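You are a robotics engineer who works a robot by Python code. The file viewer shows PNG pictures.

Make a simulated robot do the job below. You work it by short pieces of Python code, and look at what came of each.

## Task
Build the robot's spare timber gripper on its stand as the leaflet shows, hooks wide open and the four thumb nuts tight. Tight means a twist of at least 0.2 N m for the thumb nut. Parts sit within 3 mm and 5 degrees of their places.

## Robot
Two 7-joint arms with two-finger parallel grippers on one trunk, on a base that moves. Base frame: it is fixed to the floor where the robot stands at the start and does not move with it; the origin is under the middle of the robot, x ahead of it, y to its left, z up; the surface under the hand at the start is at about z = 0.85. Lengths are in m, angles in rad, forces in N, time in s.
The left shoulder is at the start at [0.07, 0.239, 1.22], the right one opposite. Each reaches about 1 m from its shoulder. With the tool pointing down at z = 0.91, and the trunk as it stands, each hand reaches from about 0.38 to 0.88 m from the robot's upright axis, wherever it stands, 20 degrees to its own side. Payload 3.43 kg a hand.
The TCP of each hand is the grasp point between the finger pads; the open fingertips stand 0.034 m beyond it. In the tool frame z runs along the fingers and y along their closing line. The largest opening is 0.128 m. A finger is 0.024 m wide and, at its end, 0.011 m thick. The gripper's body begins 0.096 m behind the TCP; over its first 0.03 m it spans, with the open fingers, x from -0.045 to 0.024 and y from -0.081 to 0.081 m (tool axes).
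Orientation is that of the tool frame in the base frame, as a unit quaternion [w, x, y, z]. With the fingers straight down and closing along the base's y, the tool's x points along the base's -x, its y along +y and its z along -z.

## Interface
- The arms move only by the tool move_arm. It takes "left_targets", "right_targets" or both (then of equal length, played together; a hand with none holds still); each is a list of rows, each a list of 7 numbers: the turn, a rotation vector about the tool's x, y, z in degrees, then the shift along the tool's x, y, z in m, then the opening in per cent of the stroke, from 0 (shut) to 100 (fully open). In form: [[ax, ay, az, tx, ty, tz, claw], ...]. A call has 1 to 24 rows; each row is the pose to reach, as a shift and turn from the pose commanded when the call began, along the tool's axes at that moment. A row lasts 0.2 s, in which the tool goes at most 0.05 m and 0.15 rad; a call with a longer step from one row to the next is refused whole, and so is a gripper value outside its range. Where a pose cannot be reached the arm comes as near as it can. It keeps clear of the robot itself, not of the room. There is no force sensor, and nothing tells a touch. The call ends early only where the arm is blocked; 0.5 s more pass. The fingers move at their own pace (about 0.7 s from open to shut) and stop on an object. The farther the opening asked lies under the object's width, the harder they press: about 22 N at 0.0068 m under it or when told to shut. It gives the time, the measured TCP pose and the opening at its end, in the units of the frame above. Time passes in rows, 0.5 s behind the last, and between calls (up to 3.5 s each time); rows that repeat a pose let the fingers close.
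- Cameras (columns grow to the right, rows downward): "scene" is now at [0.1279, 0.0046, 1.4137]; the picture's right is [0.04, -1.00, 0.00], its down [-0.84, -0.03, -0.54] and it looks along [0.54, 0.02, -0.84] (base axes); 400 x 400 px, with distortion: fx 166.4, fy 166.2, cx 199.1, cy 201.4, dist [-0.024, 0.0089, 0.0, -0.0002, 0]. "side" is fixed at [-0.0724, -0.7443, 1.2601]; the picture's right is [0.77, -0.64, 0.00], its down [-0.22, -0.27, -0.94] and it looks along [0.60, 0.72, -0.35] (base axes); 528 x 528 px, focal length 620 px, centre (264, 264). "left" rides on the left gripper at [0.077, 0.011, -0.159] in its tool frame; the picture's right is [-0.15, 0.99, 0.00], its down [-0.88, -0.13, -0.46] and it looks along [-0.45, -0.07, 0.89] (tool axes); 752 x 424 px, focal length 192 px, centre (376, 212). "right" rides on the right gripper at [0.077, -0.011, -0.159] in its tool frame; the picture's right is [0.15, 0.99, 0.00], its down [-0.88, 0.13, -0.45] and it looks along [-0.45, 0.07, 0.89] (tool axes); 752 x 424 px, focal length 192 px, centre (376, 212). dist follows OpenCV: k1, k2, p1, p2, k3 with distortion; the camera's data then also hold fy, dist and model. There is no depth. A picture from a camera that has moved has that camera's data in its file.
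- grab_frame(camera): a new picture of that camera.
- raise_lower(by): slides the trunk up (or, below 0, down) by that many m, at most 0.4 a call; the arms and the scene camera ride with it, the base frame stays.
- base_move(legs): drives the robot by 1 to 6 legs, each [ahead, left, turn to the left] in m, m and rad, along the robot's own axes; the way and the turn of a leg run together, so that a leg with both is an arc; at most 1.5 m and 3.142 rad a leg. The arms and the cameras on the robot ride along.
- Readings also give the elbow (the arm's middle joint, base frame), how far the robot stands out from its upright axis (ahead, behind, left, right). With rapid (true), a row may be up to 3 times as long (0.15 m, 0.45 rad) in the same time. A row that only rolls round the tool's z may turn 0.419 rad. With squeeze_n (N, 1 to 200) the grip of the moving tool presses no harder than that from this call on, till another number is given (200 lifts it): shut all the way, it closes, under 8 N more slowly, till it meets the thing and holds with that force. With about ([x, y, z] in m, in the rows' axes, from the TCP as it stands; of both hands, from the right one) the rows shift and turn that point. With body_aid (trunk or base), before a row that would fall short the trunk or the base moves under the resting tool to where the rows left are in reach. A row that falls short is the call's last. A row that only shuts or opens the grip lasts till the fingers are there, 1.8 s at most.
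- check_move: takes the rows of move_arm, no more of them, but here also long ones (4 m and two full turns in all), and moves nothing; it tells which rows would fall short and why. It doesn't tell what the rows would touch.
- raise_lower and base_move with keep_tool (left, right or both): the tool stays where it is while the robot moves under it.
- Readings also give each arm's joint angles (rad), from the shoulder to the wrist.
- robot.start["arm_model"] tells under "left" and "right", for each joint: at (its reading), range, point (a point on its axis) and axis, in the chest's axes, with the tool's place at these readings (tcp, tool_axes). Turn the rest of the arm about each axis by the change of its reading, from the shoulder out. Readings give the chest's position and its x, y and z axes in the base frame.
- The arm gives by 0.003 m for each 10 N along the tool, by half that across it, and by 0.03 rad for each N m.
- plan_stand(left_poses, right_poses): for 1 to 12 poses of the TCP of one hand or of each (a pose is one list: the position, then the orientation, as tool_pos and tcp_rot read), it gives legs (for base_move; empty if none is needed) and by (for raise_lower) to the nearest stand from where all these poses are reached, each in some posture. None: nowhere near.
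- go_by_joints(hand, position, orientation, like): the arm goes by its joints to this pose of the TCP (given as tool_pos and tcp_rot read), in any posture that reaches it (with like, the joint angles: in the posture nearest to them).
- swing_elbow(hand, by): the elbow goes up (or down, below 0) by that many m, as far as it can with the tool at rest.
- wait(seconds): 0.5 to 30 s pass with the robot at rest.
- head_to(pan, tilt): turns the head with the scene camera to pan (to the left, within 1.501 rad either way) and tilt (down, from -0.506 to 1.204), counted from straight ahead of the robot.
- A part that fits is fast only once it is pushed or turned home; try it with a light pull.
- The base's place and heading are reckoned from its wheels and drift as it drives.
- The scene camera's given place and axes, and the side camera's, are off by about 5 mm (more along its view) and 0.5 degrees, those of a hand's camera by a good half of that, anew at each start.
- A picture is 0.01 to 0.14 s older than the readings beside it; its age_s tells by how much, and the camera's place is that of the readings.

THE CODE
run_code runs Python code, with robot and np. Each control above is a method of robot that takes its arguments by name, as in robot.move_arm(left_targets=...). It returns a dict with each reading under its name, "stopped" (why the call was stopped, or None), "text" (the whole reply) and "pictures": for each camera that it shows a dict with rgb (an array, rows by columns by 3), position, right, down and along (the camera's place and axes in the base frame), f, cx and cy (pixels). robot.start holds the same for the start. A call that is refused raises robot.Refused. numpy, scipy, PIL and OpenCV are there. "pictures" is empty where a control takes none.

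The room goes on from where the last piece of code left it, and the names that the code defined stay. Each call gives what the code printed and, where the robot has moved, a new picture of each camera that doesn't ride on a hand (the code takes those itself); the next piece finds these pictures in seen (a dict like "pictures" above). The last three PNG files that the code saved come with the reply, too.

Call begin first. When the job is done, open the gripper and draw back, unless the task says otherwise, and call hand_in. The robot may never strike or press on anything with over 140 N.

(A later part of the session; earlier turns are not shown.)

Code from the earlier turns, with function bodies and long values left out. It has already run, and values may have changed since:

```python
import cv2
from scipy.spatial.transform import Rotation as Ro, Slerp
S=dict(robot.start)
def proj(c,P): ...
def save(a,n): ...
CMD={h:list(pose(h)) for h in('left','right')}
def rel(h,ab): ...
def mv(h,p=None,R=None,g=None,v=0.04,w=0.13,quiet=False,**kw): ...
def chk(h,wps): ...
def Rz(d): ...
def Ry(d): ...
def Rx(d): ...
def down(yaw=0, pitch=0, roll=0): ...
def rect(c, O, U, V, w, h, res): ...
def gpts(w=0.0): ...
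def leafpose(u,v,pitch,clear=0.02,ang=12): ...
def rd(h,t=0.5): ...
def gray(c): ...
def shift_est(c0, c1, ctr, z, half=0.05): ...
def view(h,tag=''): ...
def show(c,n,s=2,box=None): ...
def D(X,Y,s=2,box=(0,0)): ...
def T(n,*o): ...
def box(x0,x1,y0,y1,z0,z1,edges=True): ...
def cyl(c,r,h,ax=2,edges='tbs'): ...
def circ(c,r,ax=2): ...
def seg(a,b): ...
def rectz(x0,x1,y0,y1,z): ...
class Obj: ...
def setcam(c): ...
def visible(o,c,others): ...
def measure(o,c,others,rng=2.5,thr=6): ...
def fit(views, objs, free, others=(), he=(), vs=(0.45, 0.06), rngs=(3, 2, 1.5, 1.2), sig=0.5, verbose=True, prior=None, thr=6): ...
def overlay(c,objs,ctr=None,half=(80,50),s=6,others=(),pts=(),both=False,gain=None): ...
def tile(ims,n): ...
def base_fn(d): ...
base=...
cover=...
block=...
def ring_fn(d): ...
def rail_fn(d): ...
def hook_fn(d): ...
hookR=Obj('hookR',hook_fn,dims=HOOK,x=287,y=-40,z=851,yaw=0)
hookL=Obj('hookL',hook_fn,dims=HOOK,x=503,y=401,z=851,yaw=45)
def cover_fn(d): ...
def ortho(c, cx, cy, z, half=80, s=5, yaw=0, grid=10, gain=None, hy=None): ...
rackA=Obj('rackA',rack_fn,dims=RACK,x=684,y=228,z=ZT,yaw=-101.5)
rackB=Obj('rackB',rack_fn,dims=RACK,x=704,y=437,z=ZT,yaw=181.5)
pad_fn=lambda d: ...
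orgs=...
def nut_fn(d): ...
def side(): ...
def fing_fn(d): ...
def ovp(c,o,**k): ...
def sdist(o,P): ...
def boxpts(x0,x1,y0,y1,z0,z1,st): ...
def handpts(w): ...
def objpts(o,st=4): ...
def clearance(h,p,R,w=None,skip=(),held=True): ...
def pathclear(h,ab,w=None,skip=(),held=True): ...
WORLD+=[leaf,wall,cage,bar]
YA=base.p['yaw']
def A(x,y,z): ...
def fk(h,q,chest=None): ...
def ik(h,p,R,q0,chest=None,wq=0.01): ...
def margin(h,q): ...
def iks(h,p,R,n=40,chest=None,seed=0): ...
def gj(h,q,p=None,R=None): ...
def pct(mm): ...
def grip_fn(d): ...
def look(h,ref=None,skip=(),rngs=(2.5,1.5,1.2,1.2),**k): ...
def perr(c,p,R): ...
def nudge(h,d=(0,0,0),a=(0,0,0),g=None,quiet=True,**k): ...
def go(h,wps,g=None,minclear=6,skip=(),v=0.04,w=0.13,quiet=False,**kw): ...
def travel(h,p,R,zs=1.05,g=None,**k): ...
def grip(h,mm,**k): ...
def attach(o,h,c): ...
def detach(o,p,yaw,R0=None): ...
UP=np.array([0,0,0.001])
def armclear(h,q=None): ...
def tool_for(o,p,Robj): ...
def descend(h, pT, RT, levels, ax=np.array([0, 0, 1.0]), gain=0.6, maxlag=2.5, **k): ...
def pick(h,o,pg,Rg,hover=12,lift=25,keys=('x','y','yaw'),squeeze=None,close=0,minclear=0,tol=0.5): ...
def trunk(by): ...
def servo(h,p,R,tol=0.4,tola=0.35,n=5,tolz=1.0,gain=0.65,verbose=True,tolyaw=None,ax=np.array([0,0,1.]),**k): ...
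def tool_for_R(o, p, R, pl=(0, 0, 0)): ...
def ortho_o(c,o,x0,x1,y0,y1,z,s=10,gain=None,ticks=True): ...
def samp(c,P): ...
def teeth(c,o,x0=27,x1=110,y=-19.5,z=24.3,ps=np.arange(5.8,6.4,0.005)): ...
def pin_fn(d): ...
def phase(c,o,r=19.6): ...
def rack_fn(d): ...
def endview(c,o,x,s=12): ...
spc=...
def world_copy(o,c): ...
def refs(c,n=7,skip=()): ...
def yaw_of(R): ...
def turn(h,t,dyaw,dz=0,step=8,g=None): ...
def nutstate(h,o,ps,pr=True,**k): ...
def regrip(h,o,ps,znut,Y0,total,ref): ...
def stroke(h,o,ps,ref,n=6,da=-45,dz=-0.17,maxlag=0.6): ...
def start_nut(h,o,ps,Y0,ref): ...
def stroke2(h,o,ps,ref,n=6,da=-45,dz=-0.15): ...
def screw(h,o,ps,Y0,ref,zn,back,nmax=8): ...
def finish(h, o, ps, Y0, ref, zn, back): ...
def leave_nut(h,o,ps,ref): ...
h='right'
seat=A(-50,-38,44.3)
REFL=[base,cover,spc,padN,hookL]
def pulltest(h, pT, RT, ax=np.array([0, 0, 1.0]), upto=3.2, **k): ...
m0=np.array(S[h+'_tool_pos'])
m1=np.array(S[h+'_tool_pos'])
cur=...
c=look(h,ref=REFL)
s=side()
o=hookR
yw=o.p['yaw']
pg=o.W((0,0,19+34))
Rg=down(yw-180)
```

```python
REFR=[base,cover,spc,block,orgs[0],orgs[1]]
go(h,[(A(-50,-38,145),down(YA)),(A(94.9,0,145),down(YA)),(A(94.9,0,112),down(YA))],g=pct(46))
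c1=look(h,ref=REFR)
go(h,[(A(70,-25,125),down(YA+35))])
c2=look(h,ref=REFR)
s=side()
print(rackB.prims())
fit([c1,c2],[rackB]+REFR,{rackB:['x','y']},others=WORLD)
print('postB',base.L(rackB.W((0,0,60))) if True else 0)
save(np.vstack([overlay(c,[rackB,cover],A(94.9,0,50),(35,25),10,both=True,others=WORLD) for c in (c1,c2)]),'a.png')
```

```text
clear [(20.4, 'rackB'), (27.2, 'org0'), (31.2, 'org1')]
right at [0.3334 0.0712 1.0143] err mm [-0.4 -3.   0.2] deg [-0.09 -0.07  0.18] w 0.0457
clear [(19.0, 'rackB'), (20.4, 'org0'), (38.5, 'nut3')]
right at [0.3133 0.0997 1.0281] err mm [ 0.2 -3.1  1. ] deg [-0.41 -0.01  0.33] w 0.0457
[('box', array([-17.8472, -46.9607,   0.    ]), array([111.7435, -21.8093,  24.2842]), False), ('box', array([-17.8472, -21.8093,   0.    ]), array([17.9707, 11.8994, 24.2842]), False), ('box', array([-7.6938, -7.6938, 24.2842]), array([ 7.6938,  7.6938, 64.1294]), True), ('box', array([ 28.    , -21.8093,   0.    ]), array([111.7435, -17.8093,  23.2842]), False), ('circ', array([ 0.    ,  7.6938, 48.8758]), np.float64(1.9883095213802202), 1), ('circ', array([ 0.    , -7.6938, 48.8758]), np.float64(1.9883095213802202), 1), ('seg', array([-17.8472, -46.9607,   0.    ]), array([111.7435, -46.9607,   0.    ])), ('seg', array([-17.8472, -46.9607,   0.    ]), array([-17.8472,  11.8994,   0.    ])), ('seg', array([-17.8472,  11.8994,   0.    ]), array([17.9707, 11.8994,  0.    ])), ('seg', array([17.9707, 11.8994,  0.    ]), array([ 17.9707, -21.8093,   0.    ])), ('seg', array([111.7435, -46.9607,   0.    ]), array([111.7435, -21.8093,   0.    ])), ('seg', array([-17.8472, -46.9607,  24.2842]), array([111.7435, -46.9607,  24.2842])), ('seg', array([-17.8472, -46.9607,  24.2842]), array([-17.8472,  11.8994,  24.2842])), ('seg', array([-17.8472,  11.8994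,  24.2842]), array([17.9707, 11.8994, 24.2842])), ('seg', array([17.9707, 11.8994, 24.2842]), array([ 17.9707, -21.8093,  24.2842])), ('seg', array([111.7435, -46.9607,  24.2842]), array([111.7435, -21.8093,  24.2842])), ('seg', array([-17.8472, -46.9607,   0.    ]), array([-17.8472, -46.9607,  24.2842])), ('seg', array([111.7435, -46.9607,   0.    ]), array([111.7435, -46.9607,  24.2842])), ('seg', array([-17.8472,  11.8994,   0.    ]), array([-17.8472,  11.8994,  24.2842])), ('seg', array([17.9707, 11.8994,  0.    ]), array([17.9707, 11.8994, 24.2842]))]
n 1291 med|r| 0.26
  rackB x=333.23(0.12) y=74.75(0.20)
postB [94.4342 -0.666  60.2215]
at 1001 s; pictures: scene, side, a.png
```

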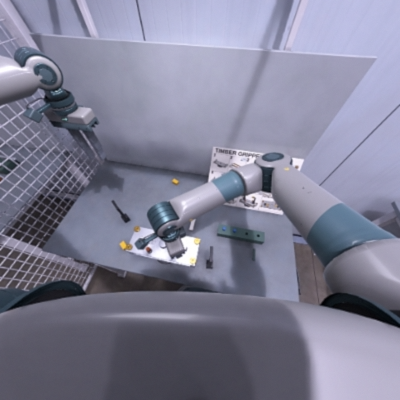

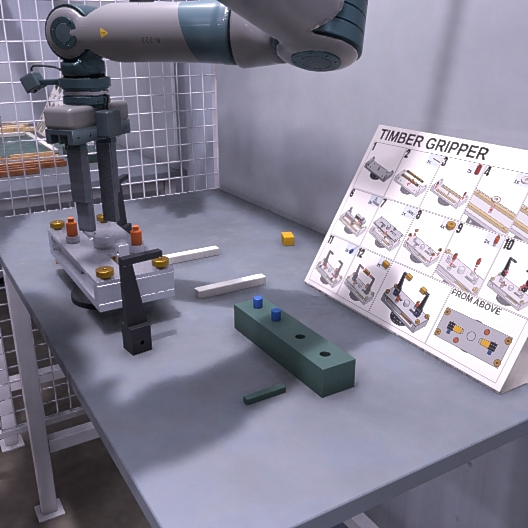

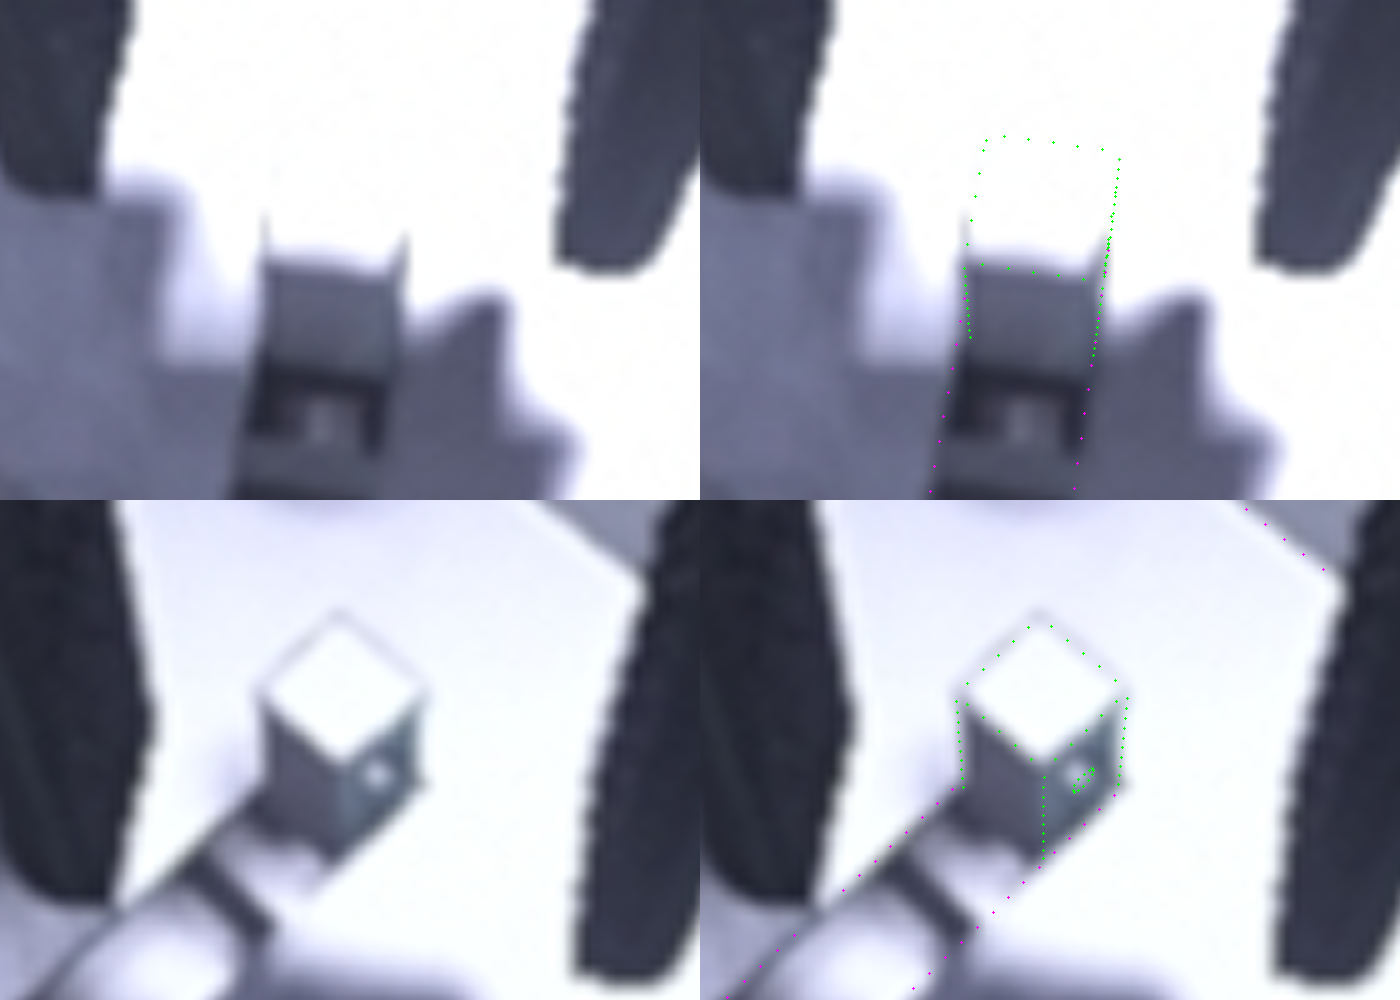

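```python
d0=dict(rackB.d)
fit([c1,c2],[rackB]+REFR,{rackB:['x','y','pw','PH']},others=WORLD,rngs=(3,2.5,2,1.5))
print('postB',base.L(rackB.W((0,0,60))))
save(np.vstack([overlay(c,[rackB,cover],A(94.9,0,50),(35,25),10,both=True,others=WORLD,gain=2) for c in (c1,c2)]),'a.png')
go(h,[(A(70,-25,160),down(YA+35)),(np.array([0.33,0.03,1.06]),down(-140))],w=0.14)
c3=look(h,ref=REFR)
go(h,[(np.r_[pg[:2],1.05],Rg)])
c4=look(h,ref=REFR)
fit([c3,c4],[hookR]+REFR,{hookR:['x','y','yaw']},others=WORLD)
save(np.vstack([overlay(c,[hookR],hookR.W((0,0,70)),(70,60),5,both=True,others=WORLD,gain=0.6) for c in (c3,c4)]),'b.png')
```

```text
n 1366 med|r| 0.27
  rackB x=333.16(0.12) y=75.07(0.29) pw=15.64(0.20) PH=66.26(0.77)
postB [94.1312 -0.7919 60.2215]
clear [(37.6, 'org0'), (41.0, 'rackB'), (48.2, 'hookR')]
right at [0.3302 0.0268 1.061 ] err mm [ 0.2 -3.2  1. ] deg [-0.15  0.07  0.39] w 0.0457
clear [(31.2, 'hookR'), (57.9, 'rackB'), (70.9, 'nut3')]
right at [ 0.29   -0.0371  1.0494] err mm [ 0.5 -2.3 -0.6] deg [0.12 0.11 0.2 ] w 0.0457
n 1714 med|r| 0.21
  hookR x=289.84(0.14) y=-34.77(0.09) yaw=-1.89(0.21)
at 1006 s; pictures: scene, side, a.png, b.png
```

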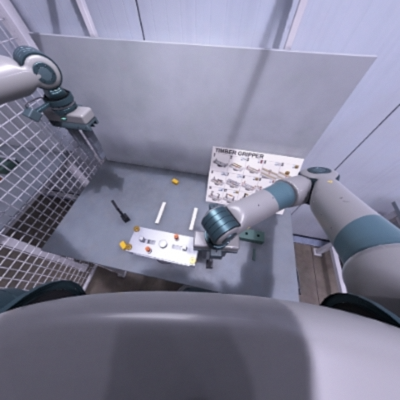

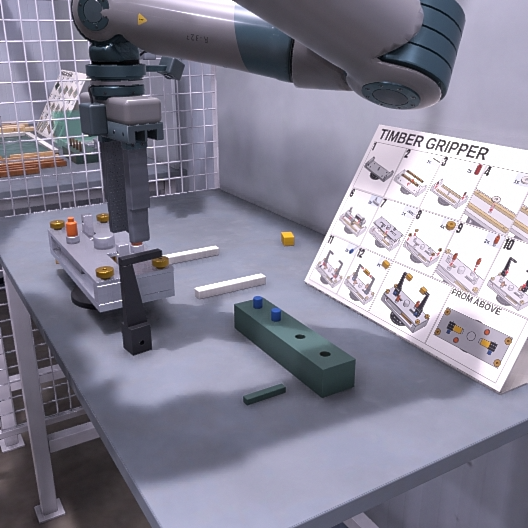

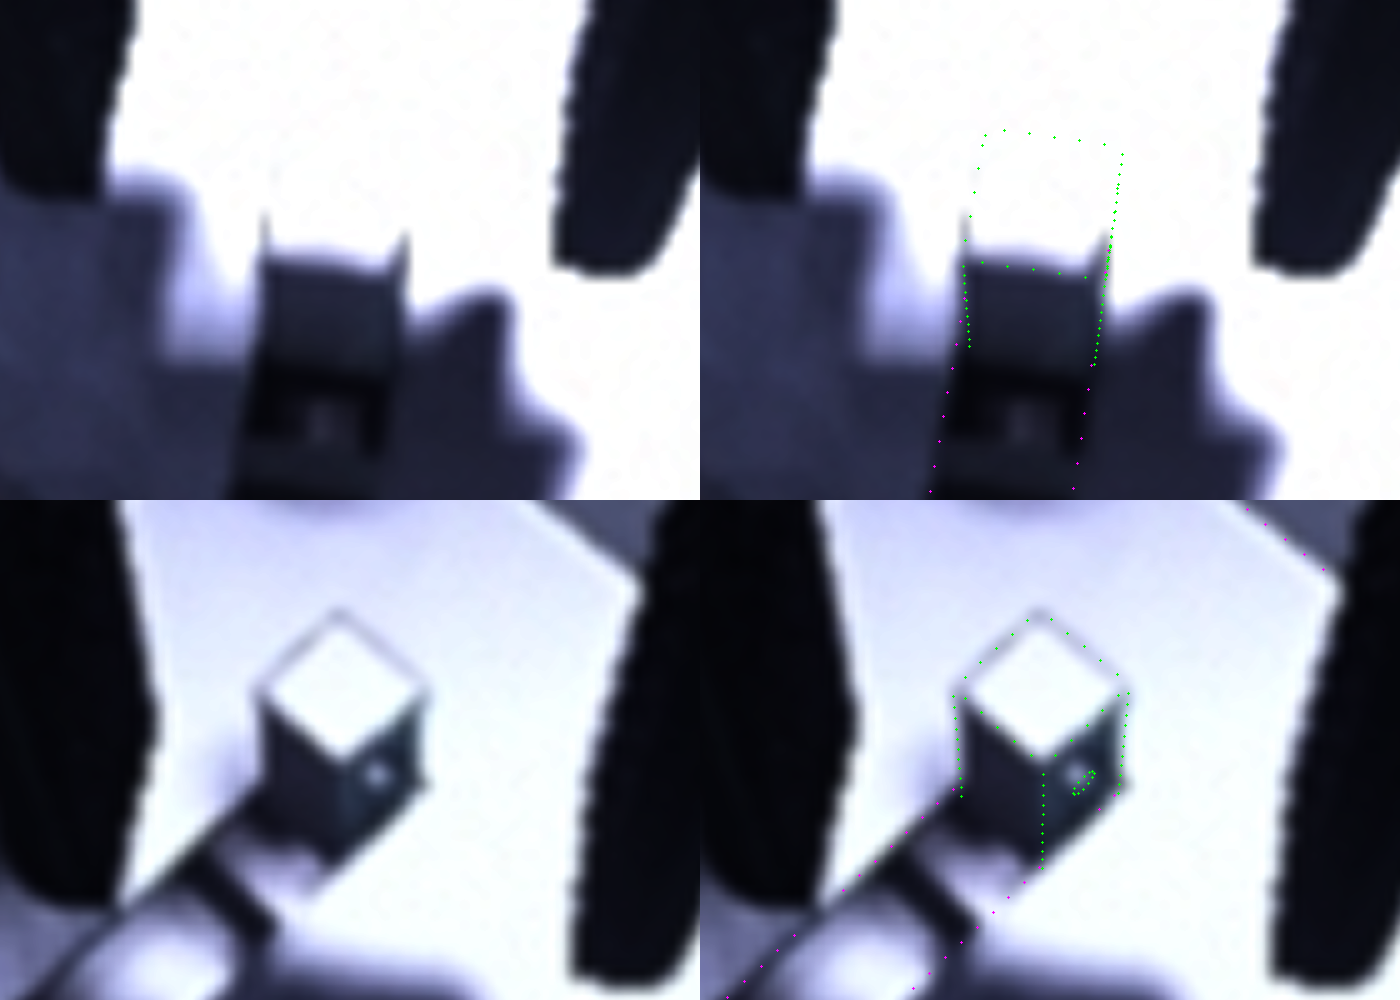

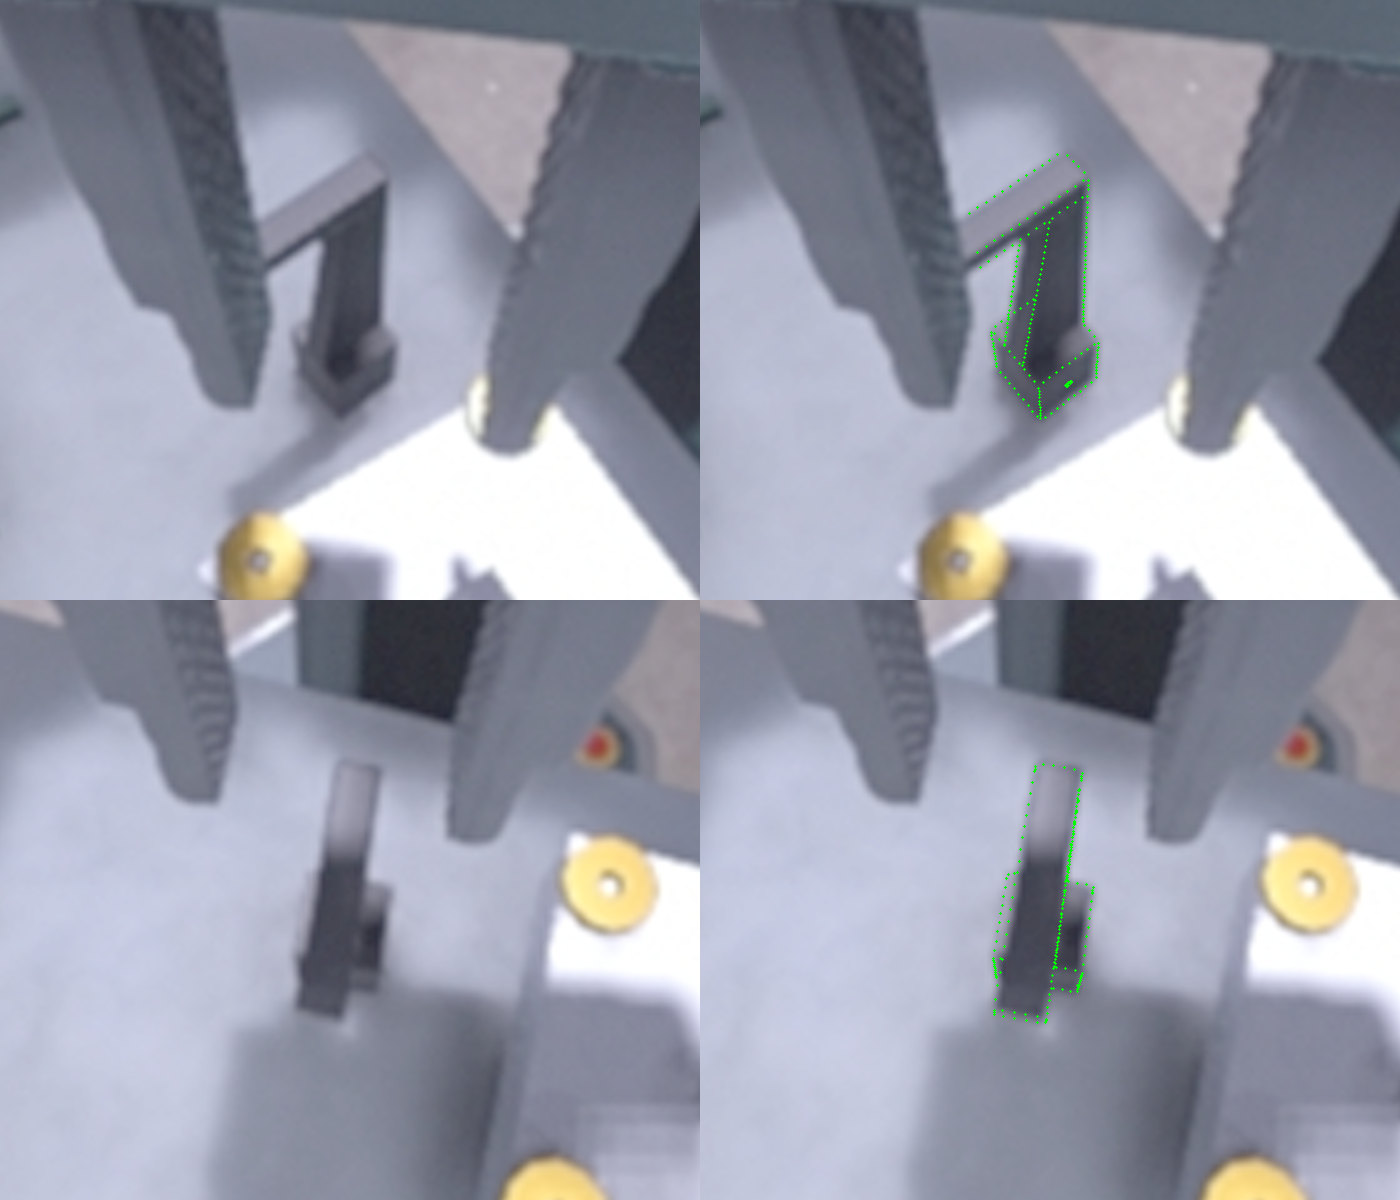

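```python
o=hookR;yw=o.p['yaw']
pg=o.W((0,0,20+34));Rg=down(yw-180)
go(h,[(pg+90*UP,Rg),(pg+24*UP,Rg)],v=0.02)
c5=look(h,ref=REFR)
s=side()
fit([c3,c4,c5],[hookR]+REFR,{hookR:['x','y','yaw','a','b','t1','H','tw']},others=WORLD)
save(overlay(c5,[hookR],hookR.W((0,0,70)),(70,60),6,both=True,others=WORLD,gain=0.6),'b.png')
save(overlay(s,[hookR],hookR.W((0,0,80)),(40,80),6,both=True,others=WORLD,gain=0.6),'a.png')
```

```text
clear [(10.5, 'hookR'), (18.3, 'cover'), (19.5, 'nut3')]
right at [ 0.2909 -0.0361  0.9303] err mm [ 1.1 -1.3  1.3] deg [-0.23 -0.23  0.4 ] w 0.0457
n 2301 med|r| 0.21
  hookR x=290.05(0.13) y=-34.72(0.07) yaw=-1.89(0.13) a=29.20(0.31) b=28.74(0.20) t1=44.46(0.24) H=135.79(0.36) tw=11.35(0.11)
at 1008 s; pictures: scene, side, b.png, a.png
```

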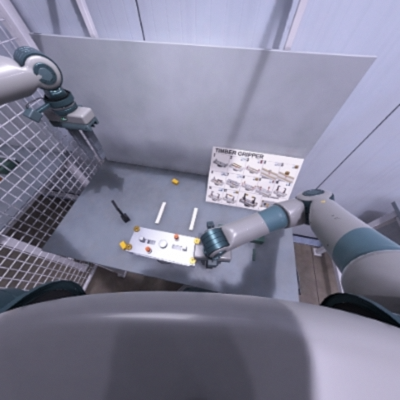

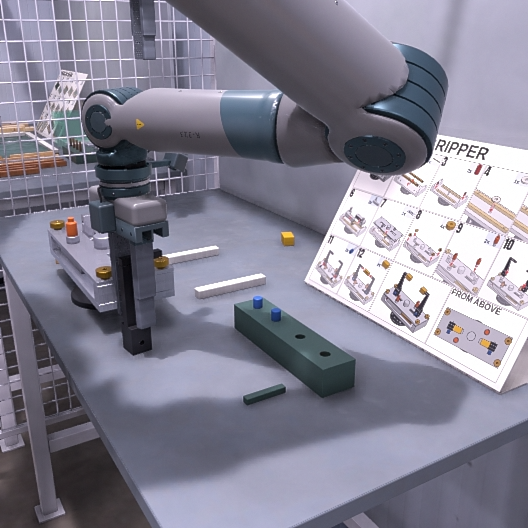

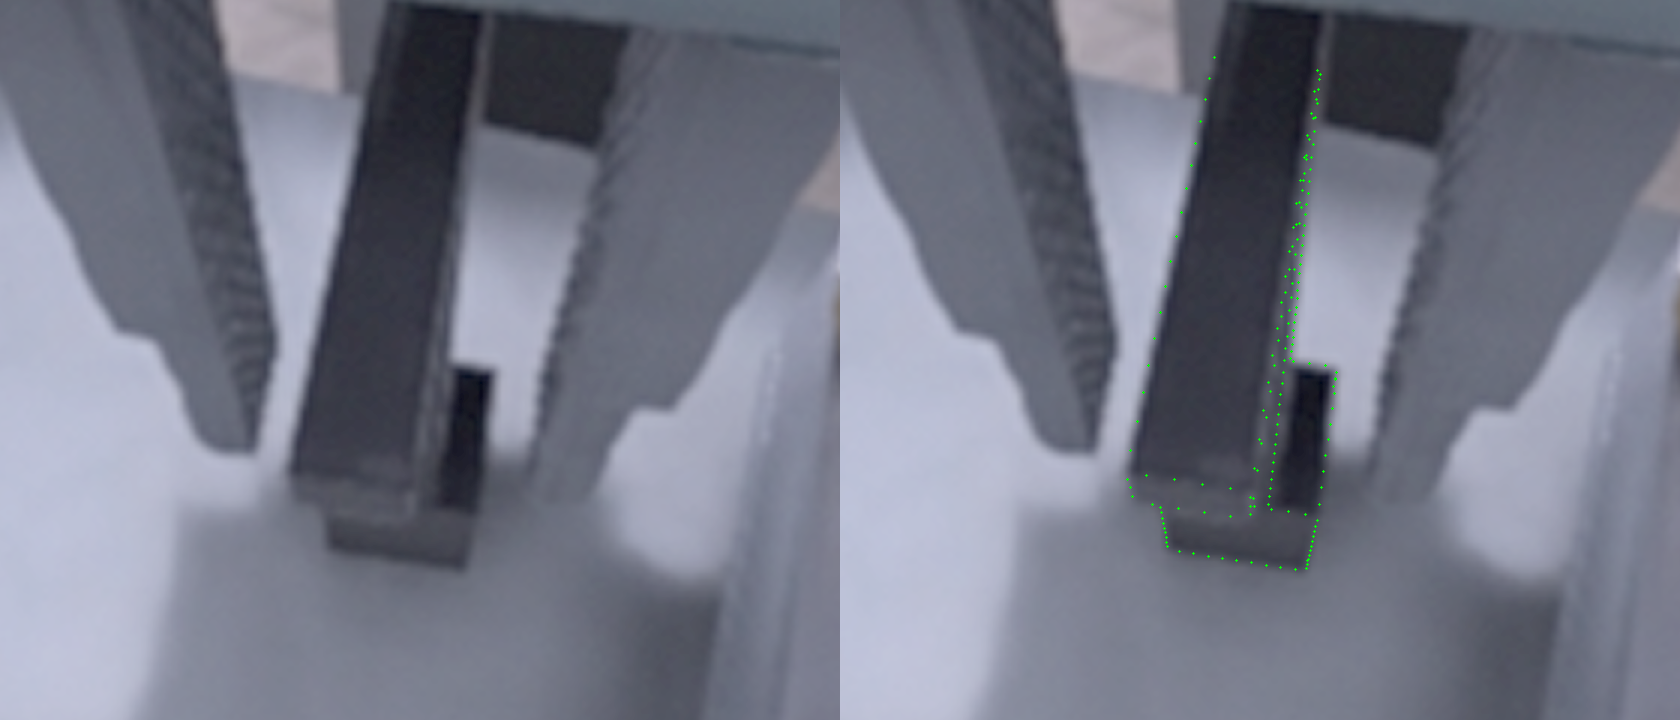

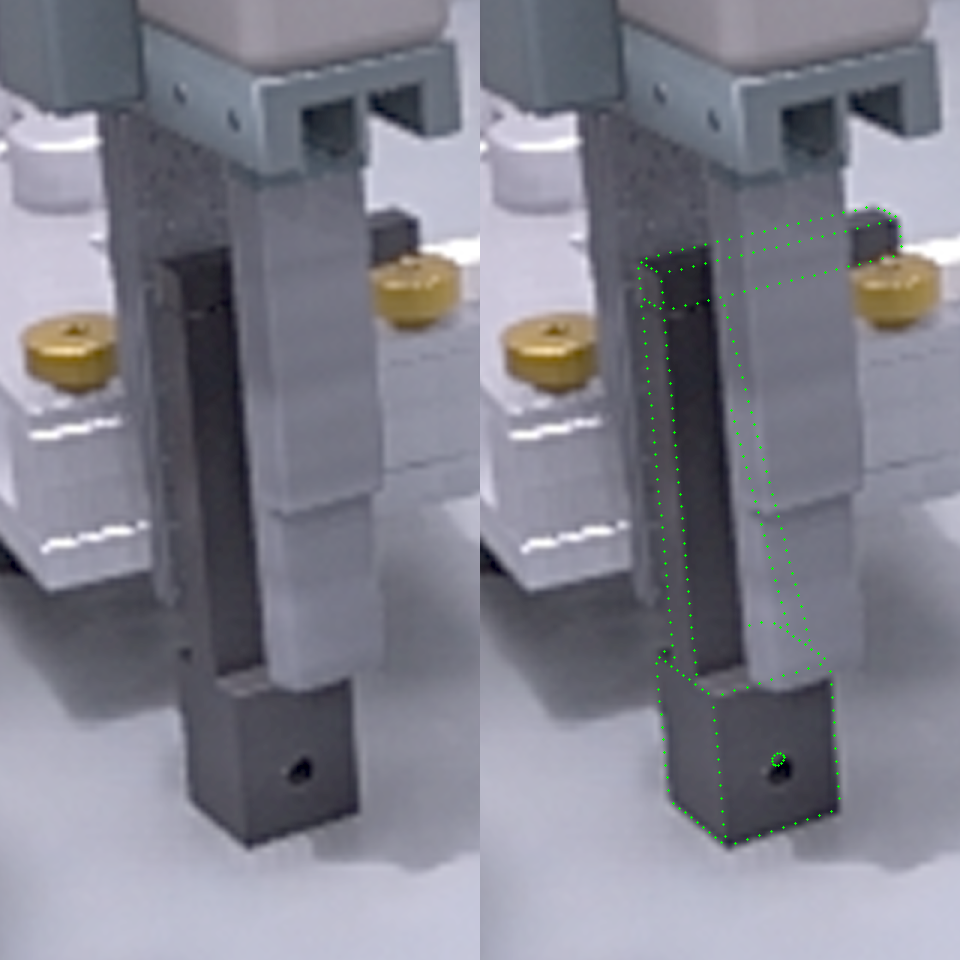

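```python
hookR.d['hz']=15.;hookR.d['hr']=3.2
# average a few side pictures to cut the grain
ss=[side() for _ in range(4)]
sa=dict(ss[0]);sa['rgb']=np.mean([x['rgb'].astype(float) for x in ss],0).round().astype(np.uint8);sa.pop('lin',None)
def face_ortho(c,o,y,x0,x1,z0,z1,s=20,gain=0.6):
    xs=np.arange(x0,x1,1/s);zs=np.arange(z1,z0,-1/s);X,Z=np.meshgrid(xs,zs)
    P=o.W(np.stack([X.ravel(),np.full(X.size,y),Z.ravel()],1),c);uv=proj(c,P).reshape(X.shape+(2,)).astype(np.float32)
    im=cv2.remap(c['rgb'],uv[...,0],uv[...,1],cv2.INTER_CUBIC)
    return im,X,Z
im,X,Z=face_ortho(sa,hookR,-14.4,-22,22,-6,44)
g=im.mean(2);m=(np.hypot(X,Z-15)<7);bg=np.median(g[(np.hypot(X,Z-15)>7)&(np.hypot(X,Z-15)<10)])
wgt=np.clip(bg-g-0.3*(bg-g[m].min()),0,None)*m
print('hole',(X*wgt).sum()/wgt.sum(),(Z*wgt).sum()/wgt.sum(),'r',np.sqrt((m&(g<0.5*(bg+g[m].min()))).sum()/400/np.pi))
col=g[:,np.abs(X[0])<8].mean(1);zz=Z[:,0];d=np.abs(np.gradient(col));k=zz<5;print('bottom',zz[k][d[k].argmax()])
row=g[(zz>3)&(zz<10)].mean(0);d=np.abs(np.gradient(row));xx=X[0];print('edges',xx[xx<-10][d[xx<-10].argmax()],xx[xx>10][d[xx>10].argmax()])
v=(255*(im/255.)**0.6).astype(np.uint8)
for x in range(-20,21,5): cv2.line(v,(int((x+22)*20),0),(int((x+22)*20),12),(255,0,0),1)
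for z in range(-5,41,5): cv2.line(v,(0,int((44-z)*20)),(12,int((44-z)*20)),(255,0,0),1)
save(v,'a.png')
```

```text
hole 0.6356787735900936 14.24180471426598 r 2.885651854012879
bottom -1.2499999999974278
edges -19.24999999999996 14.750000000000526
at 1008 s; pictures: a.png
```

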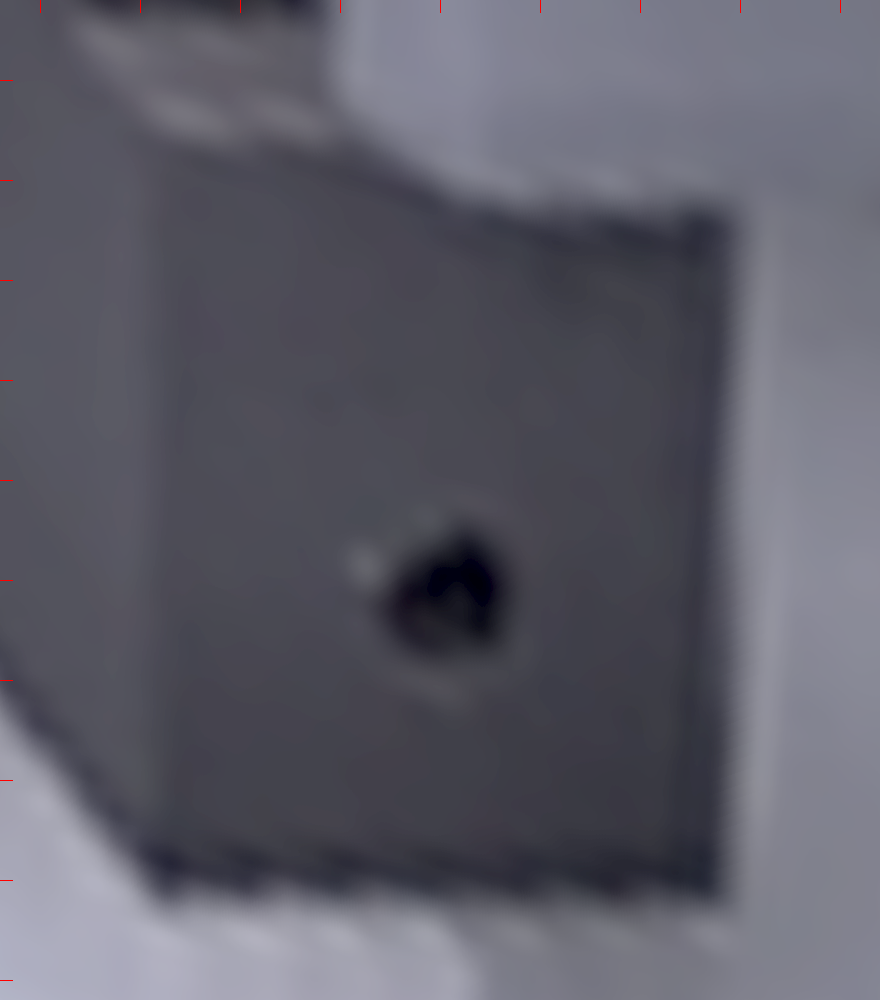

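```python
print(hookL.d is hookR.d)
for k in (hookR,hookL): k.p['z']=850.2
hookR.d.update(H=hookR.d['H']+0.8,hb=hookR.d['hb']+0.8,hz=15.3,hr=3.0,tt=10.5)
fit([c3,c4,c5],[hookR]+REFR,{hookR:['x','y','yaw','a','b','t1','H','tw','hb','tt']},others=WORLD)
pg=o.W((0,0,21+34));Rg=down(o.p['yaw']-180)
c=pick(h,o,pg,Rg,hover=23,lift=25,keys=('x','y','z','yaw','rx','ry'))
s=side()
save(overlay(c,[hookR],hookR.W((0,0,70),c),(70,60),6,both=True,others=WORLD,gain=0.6),'b.png')
save(overlay(s,[world_copy(hookR,c)],hookR.W((0,0,80),c),(40,80),6,both=True,others=WORLD,gain=0.6),'a.png')
```

```text
True
n 2291 med|r| 0.21
  hookR x=289.93(0.15) y=-34.76(0.07) yaw=-1.96(0.13) a=29.20(0.33) b=28.79(0.20) t1=44.57(0.25) H=136.28(0.39) tw=11.27(0.11) hb=37.87(0.70) tt=7.70(0.71)
  servo [-0.94  1.43 -1.72] [ 0.15  0.16 -0.36]
  servo [ 0.1   0.62 -0.77] [0.2  0.14 0.07]
  servo [-0.07  0.04 -0.32] [0.2  0.13 0.11]
at grasp [1.873  1.7603 0.5109] [0.2206 0.104  0.1173]
at grasp [0.135  0.9387 0.068 ] [0.2558 0.0917 0.1496]
gripped 30.0 [-0.0694  0.3568  0.1805] [0.2206 0.0269 0.1454]
expected [-0.12 -0.56 54.82] w 0.0301
n 133 med|r| 0.25
  hookR x=0.94(0.26) y=0.03(0.12) z=51.50(0.65) yaw=0.57(0.21) rx=-0.30(0.09) ry=0.11(0.13)
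at 1012 s; pictures: scene, side, b.png, a.png
```

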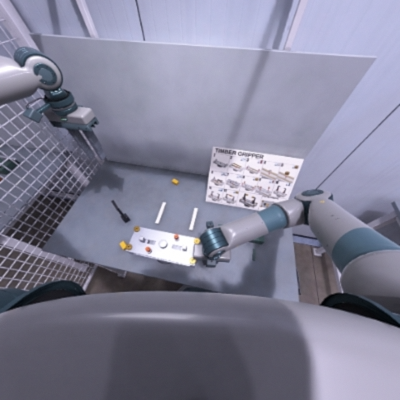

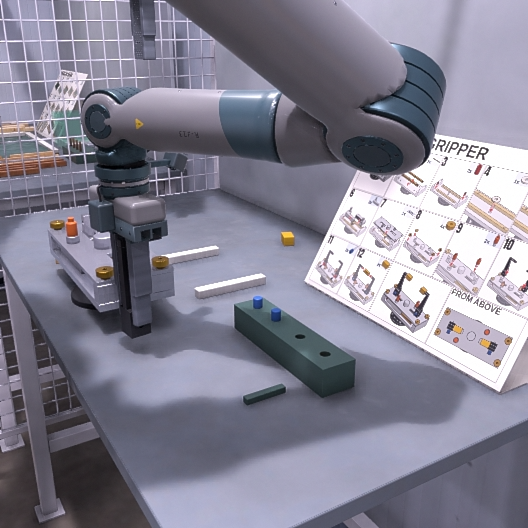

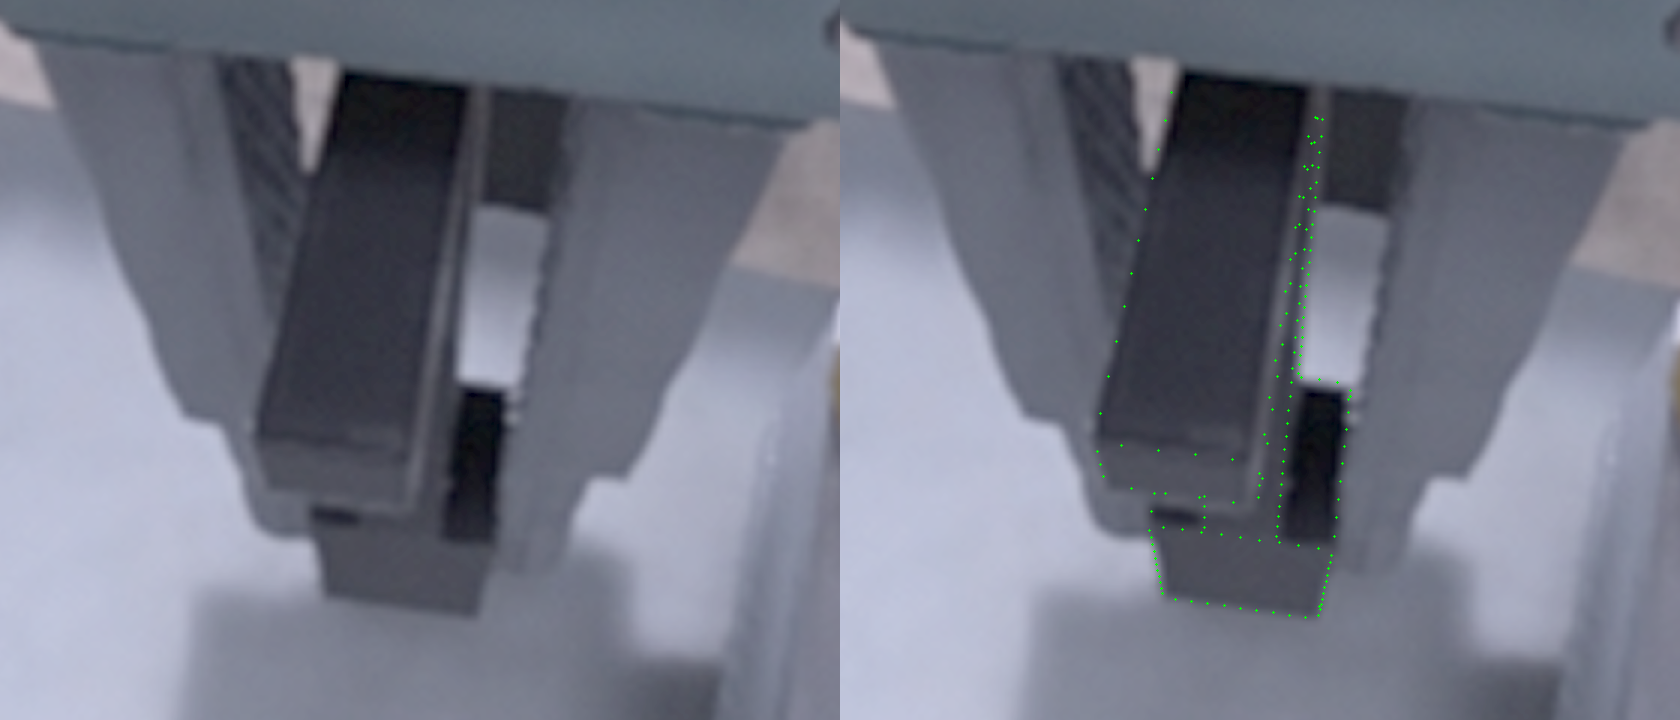

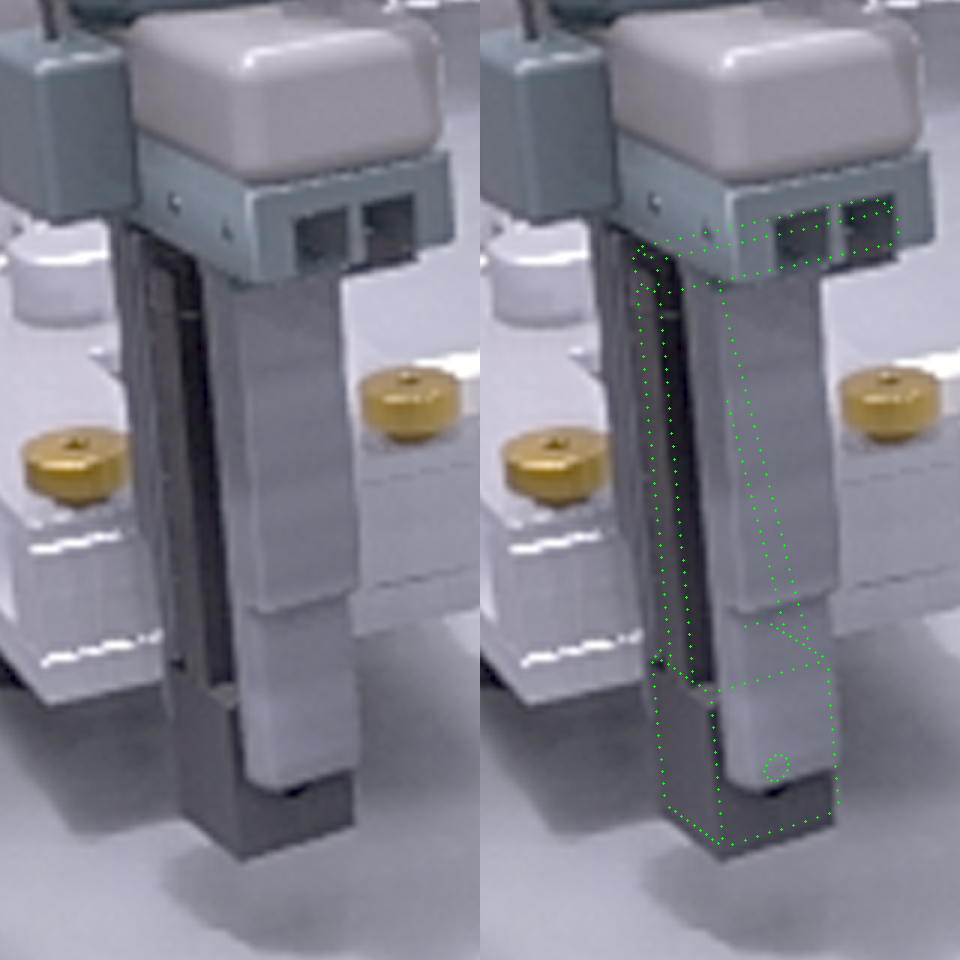

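```python
o.p.update(x=-0.12,y=0,z=54.82,yaw=0,rx=0,ry=0)
fit([c],[o],{o:['x','y','yaw','rx','ry']},others=WORLD,vs=None,rngs=(2,1.5,1.2))
print(o.local()[1])
ss=[side() for _ in range(3)]
sa=dict(ss[0]);sa['rgb']=np.mean([x['rgb'].astype(float) for x in ss],0).round().astype(np.uint8);sa.pop('lin',None)
wc=world_copy(o,c)
im,X,Z=face_ortho(sa,wc,-14.4,-22,22,-6,20)
v=(255*(im/255.)**0.6).astype(np.uint8)
for x in range(-20,21,5): cv2.line(v,(int((x+22)*20),0),(int((x+22)*20),520),(255,0,0),1)
for z in range(-5,20,5): cv2.line(v,(0,int((20-z)*20)),(12,int((20-z)*20)),(255,0,0),1)
save(v,'a.png')
save(overlay(sa,[wc],hookR.W((0,0,80),c),(40,80),6,both=True,others=WORLD,gain=0.6),'b.png')
```

```text
n 122 med|r| 0.20
  hookR x=0.02(0.20) y=-0.00(0.13) yaw=0.38(0.20) rx=0.03(0.08) ry=-0.15(0.12)
[[ 1.     -0.0093 -0.0021]
 [-0.0092 -0.9999  0.0044]
 [-0.0021 -0.0044 -1.    ]]
at 1012 s; pictures: a.png, b.png
```

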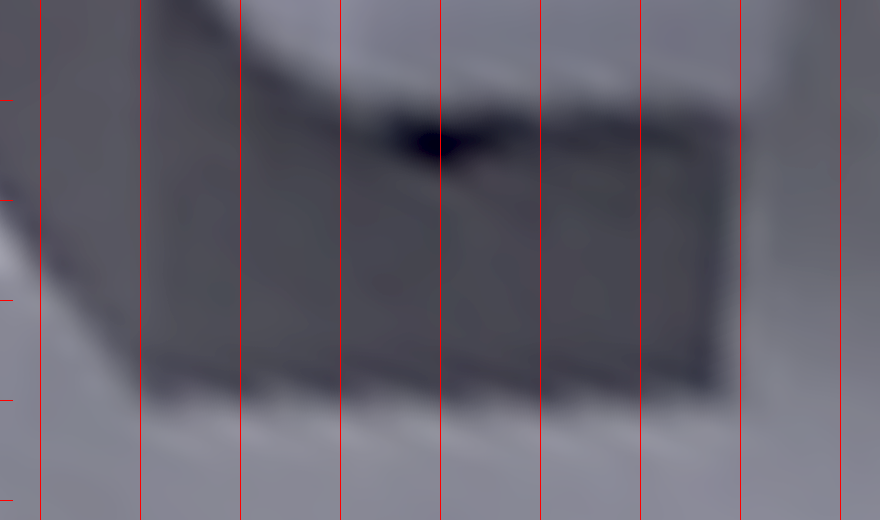

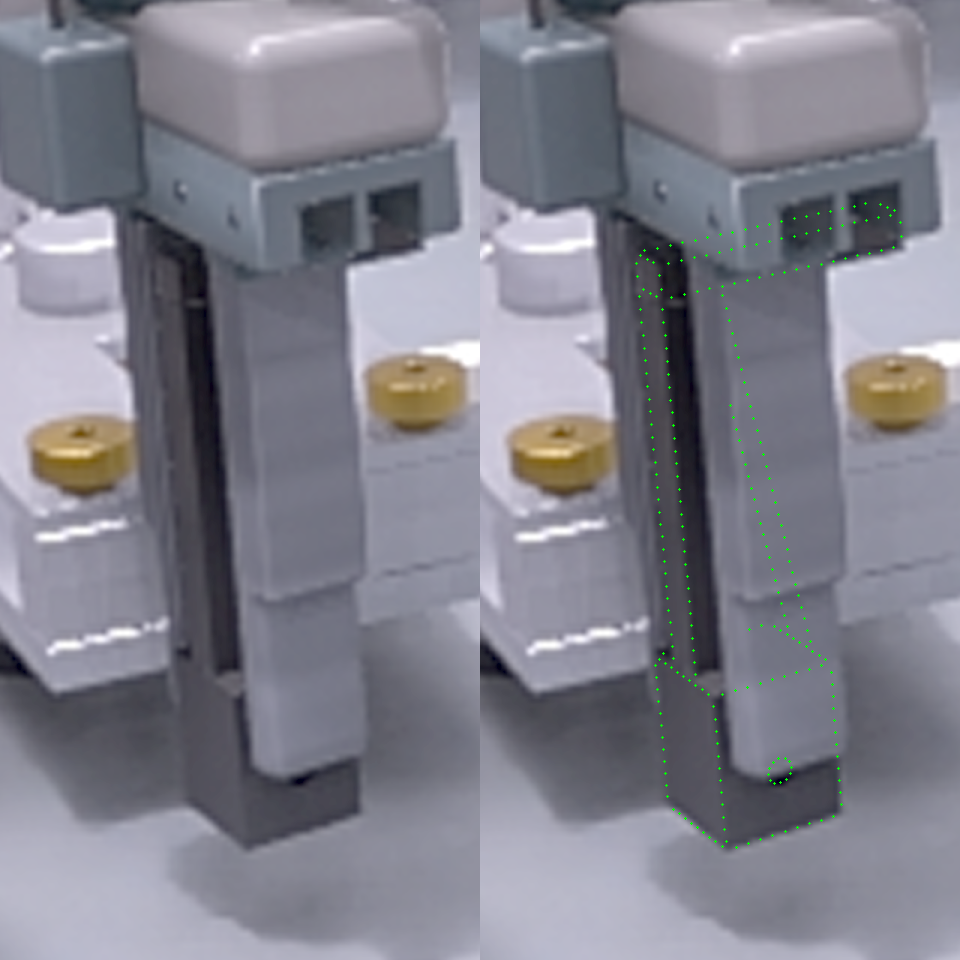

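```python
o.p['yaw']=0.1;o.p['x']=-0.1
seatR=A(94.4,-0.5,34)
pT,RT=tool_for(o,seatR,Rz(YA+180));print(pT,Ro.from_matrix(RT@down(YA).T).as_rotvec()*57.3)
go(h,[(np.r_[CMD[h][0][:2],1.045],CMD[h][1]),(np.r_[pT[:2],1.045],RT),(pT+42*UP,RT)],v=0.03)
c=servo(h,pT+37*UP,RT,tol=0.4,n=4,ref=REFR)
s=side()
save(overlay(c,[hookR,rackB,cover],hookR.W((0,0,20),c),(50,45),8,both=True,others=WORLD,gain=0.7),'b.png')
save(overlay(s,[world_copy(hookR,c),rackB,cover],hookR.W((0,0,0),c),(35,35),10,both=True,others=WORLD,gain=0.8),'a.png')
```

```text
[0.3332 0.075  0.9909] [-0.1575 -0.2301 -0.2452]
clear [(9.5, 'rackB'), (24.2, 'nut3'), (25.0, 'cover')]
right at [0.3337 0.0733 1.0347] err mm [ 0.5 -1.7  1.8] deg [-0.03 -0.08  0.1 ] w 0.0301
  servo [-0.53  2.28 -5.46] [ 0.14  0.11 -0.17]
  servo [ 0.16  0.13 -1.  ] [ 0.12  0.13 -0.15]
  servo [-0.16 -0.49 -0.12] [ 0.17  0.1  -0.14]
  servo [-0.21 -0.41 -0.  ] [ 0.16  0.11 -0.14]
  servo [-0.13 -0.4   0.07] [ 0.18  0.11 -0.12]
at 1018 s; pictures: scene, side, b.png, a.png
```

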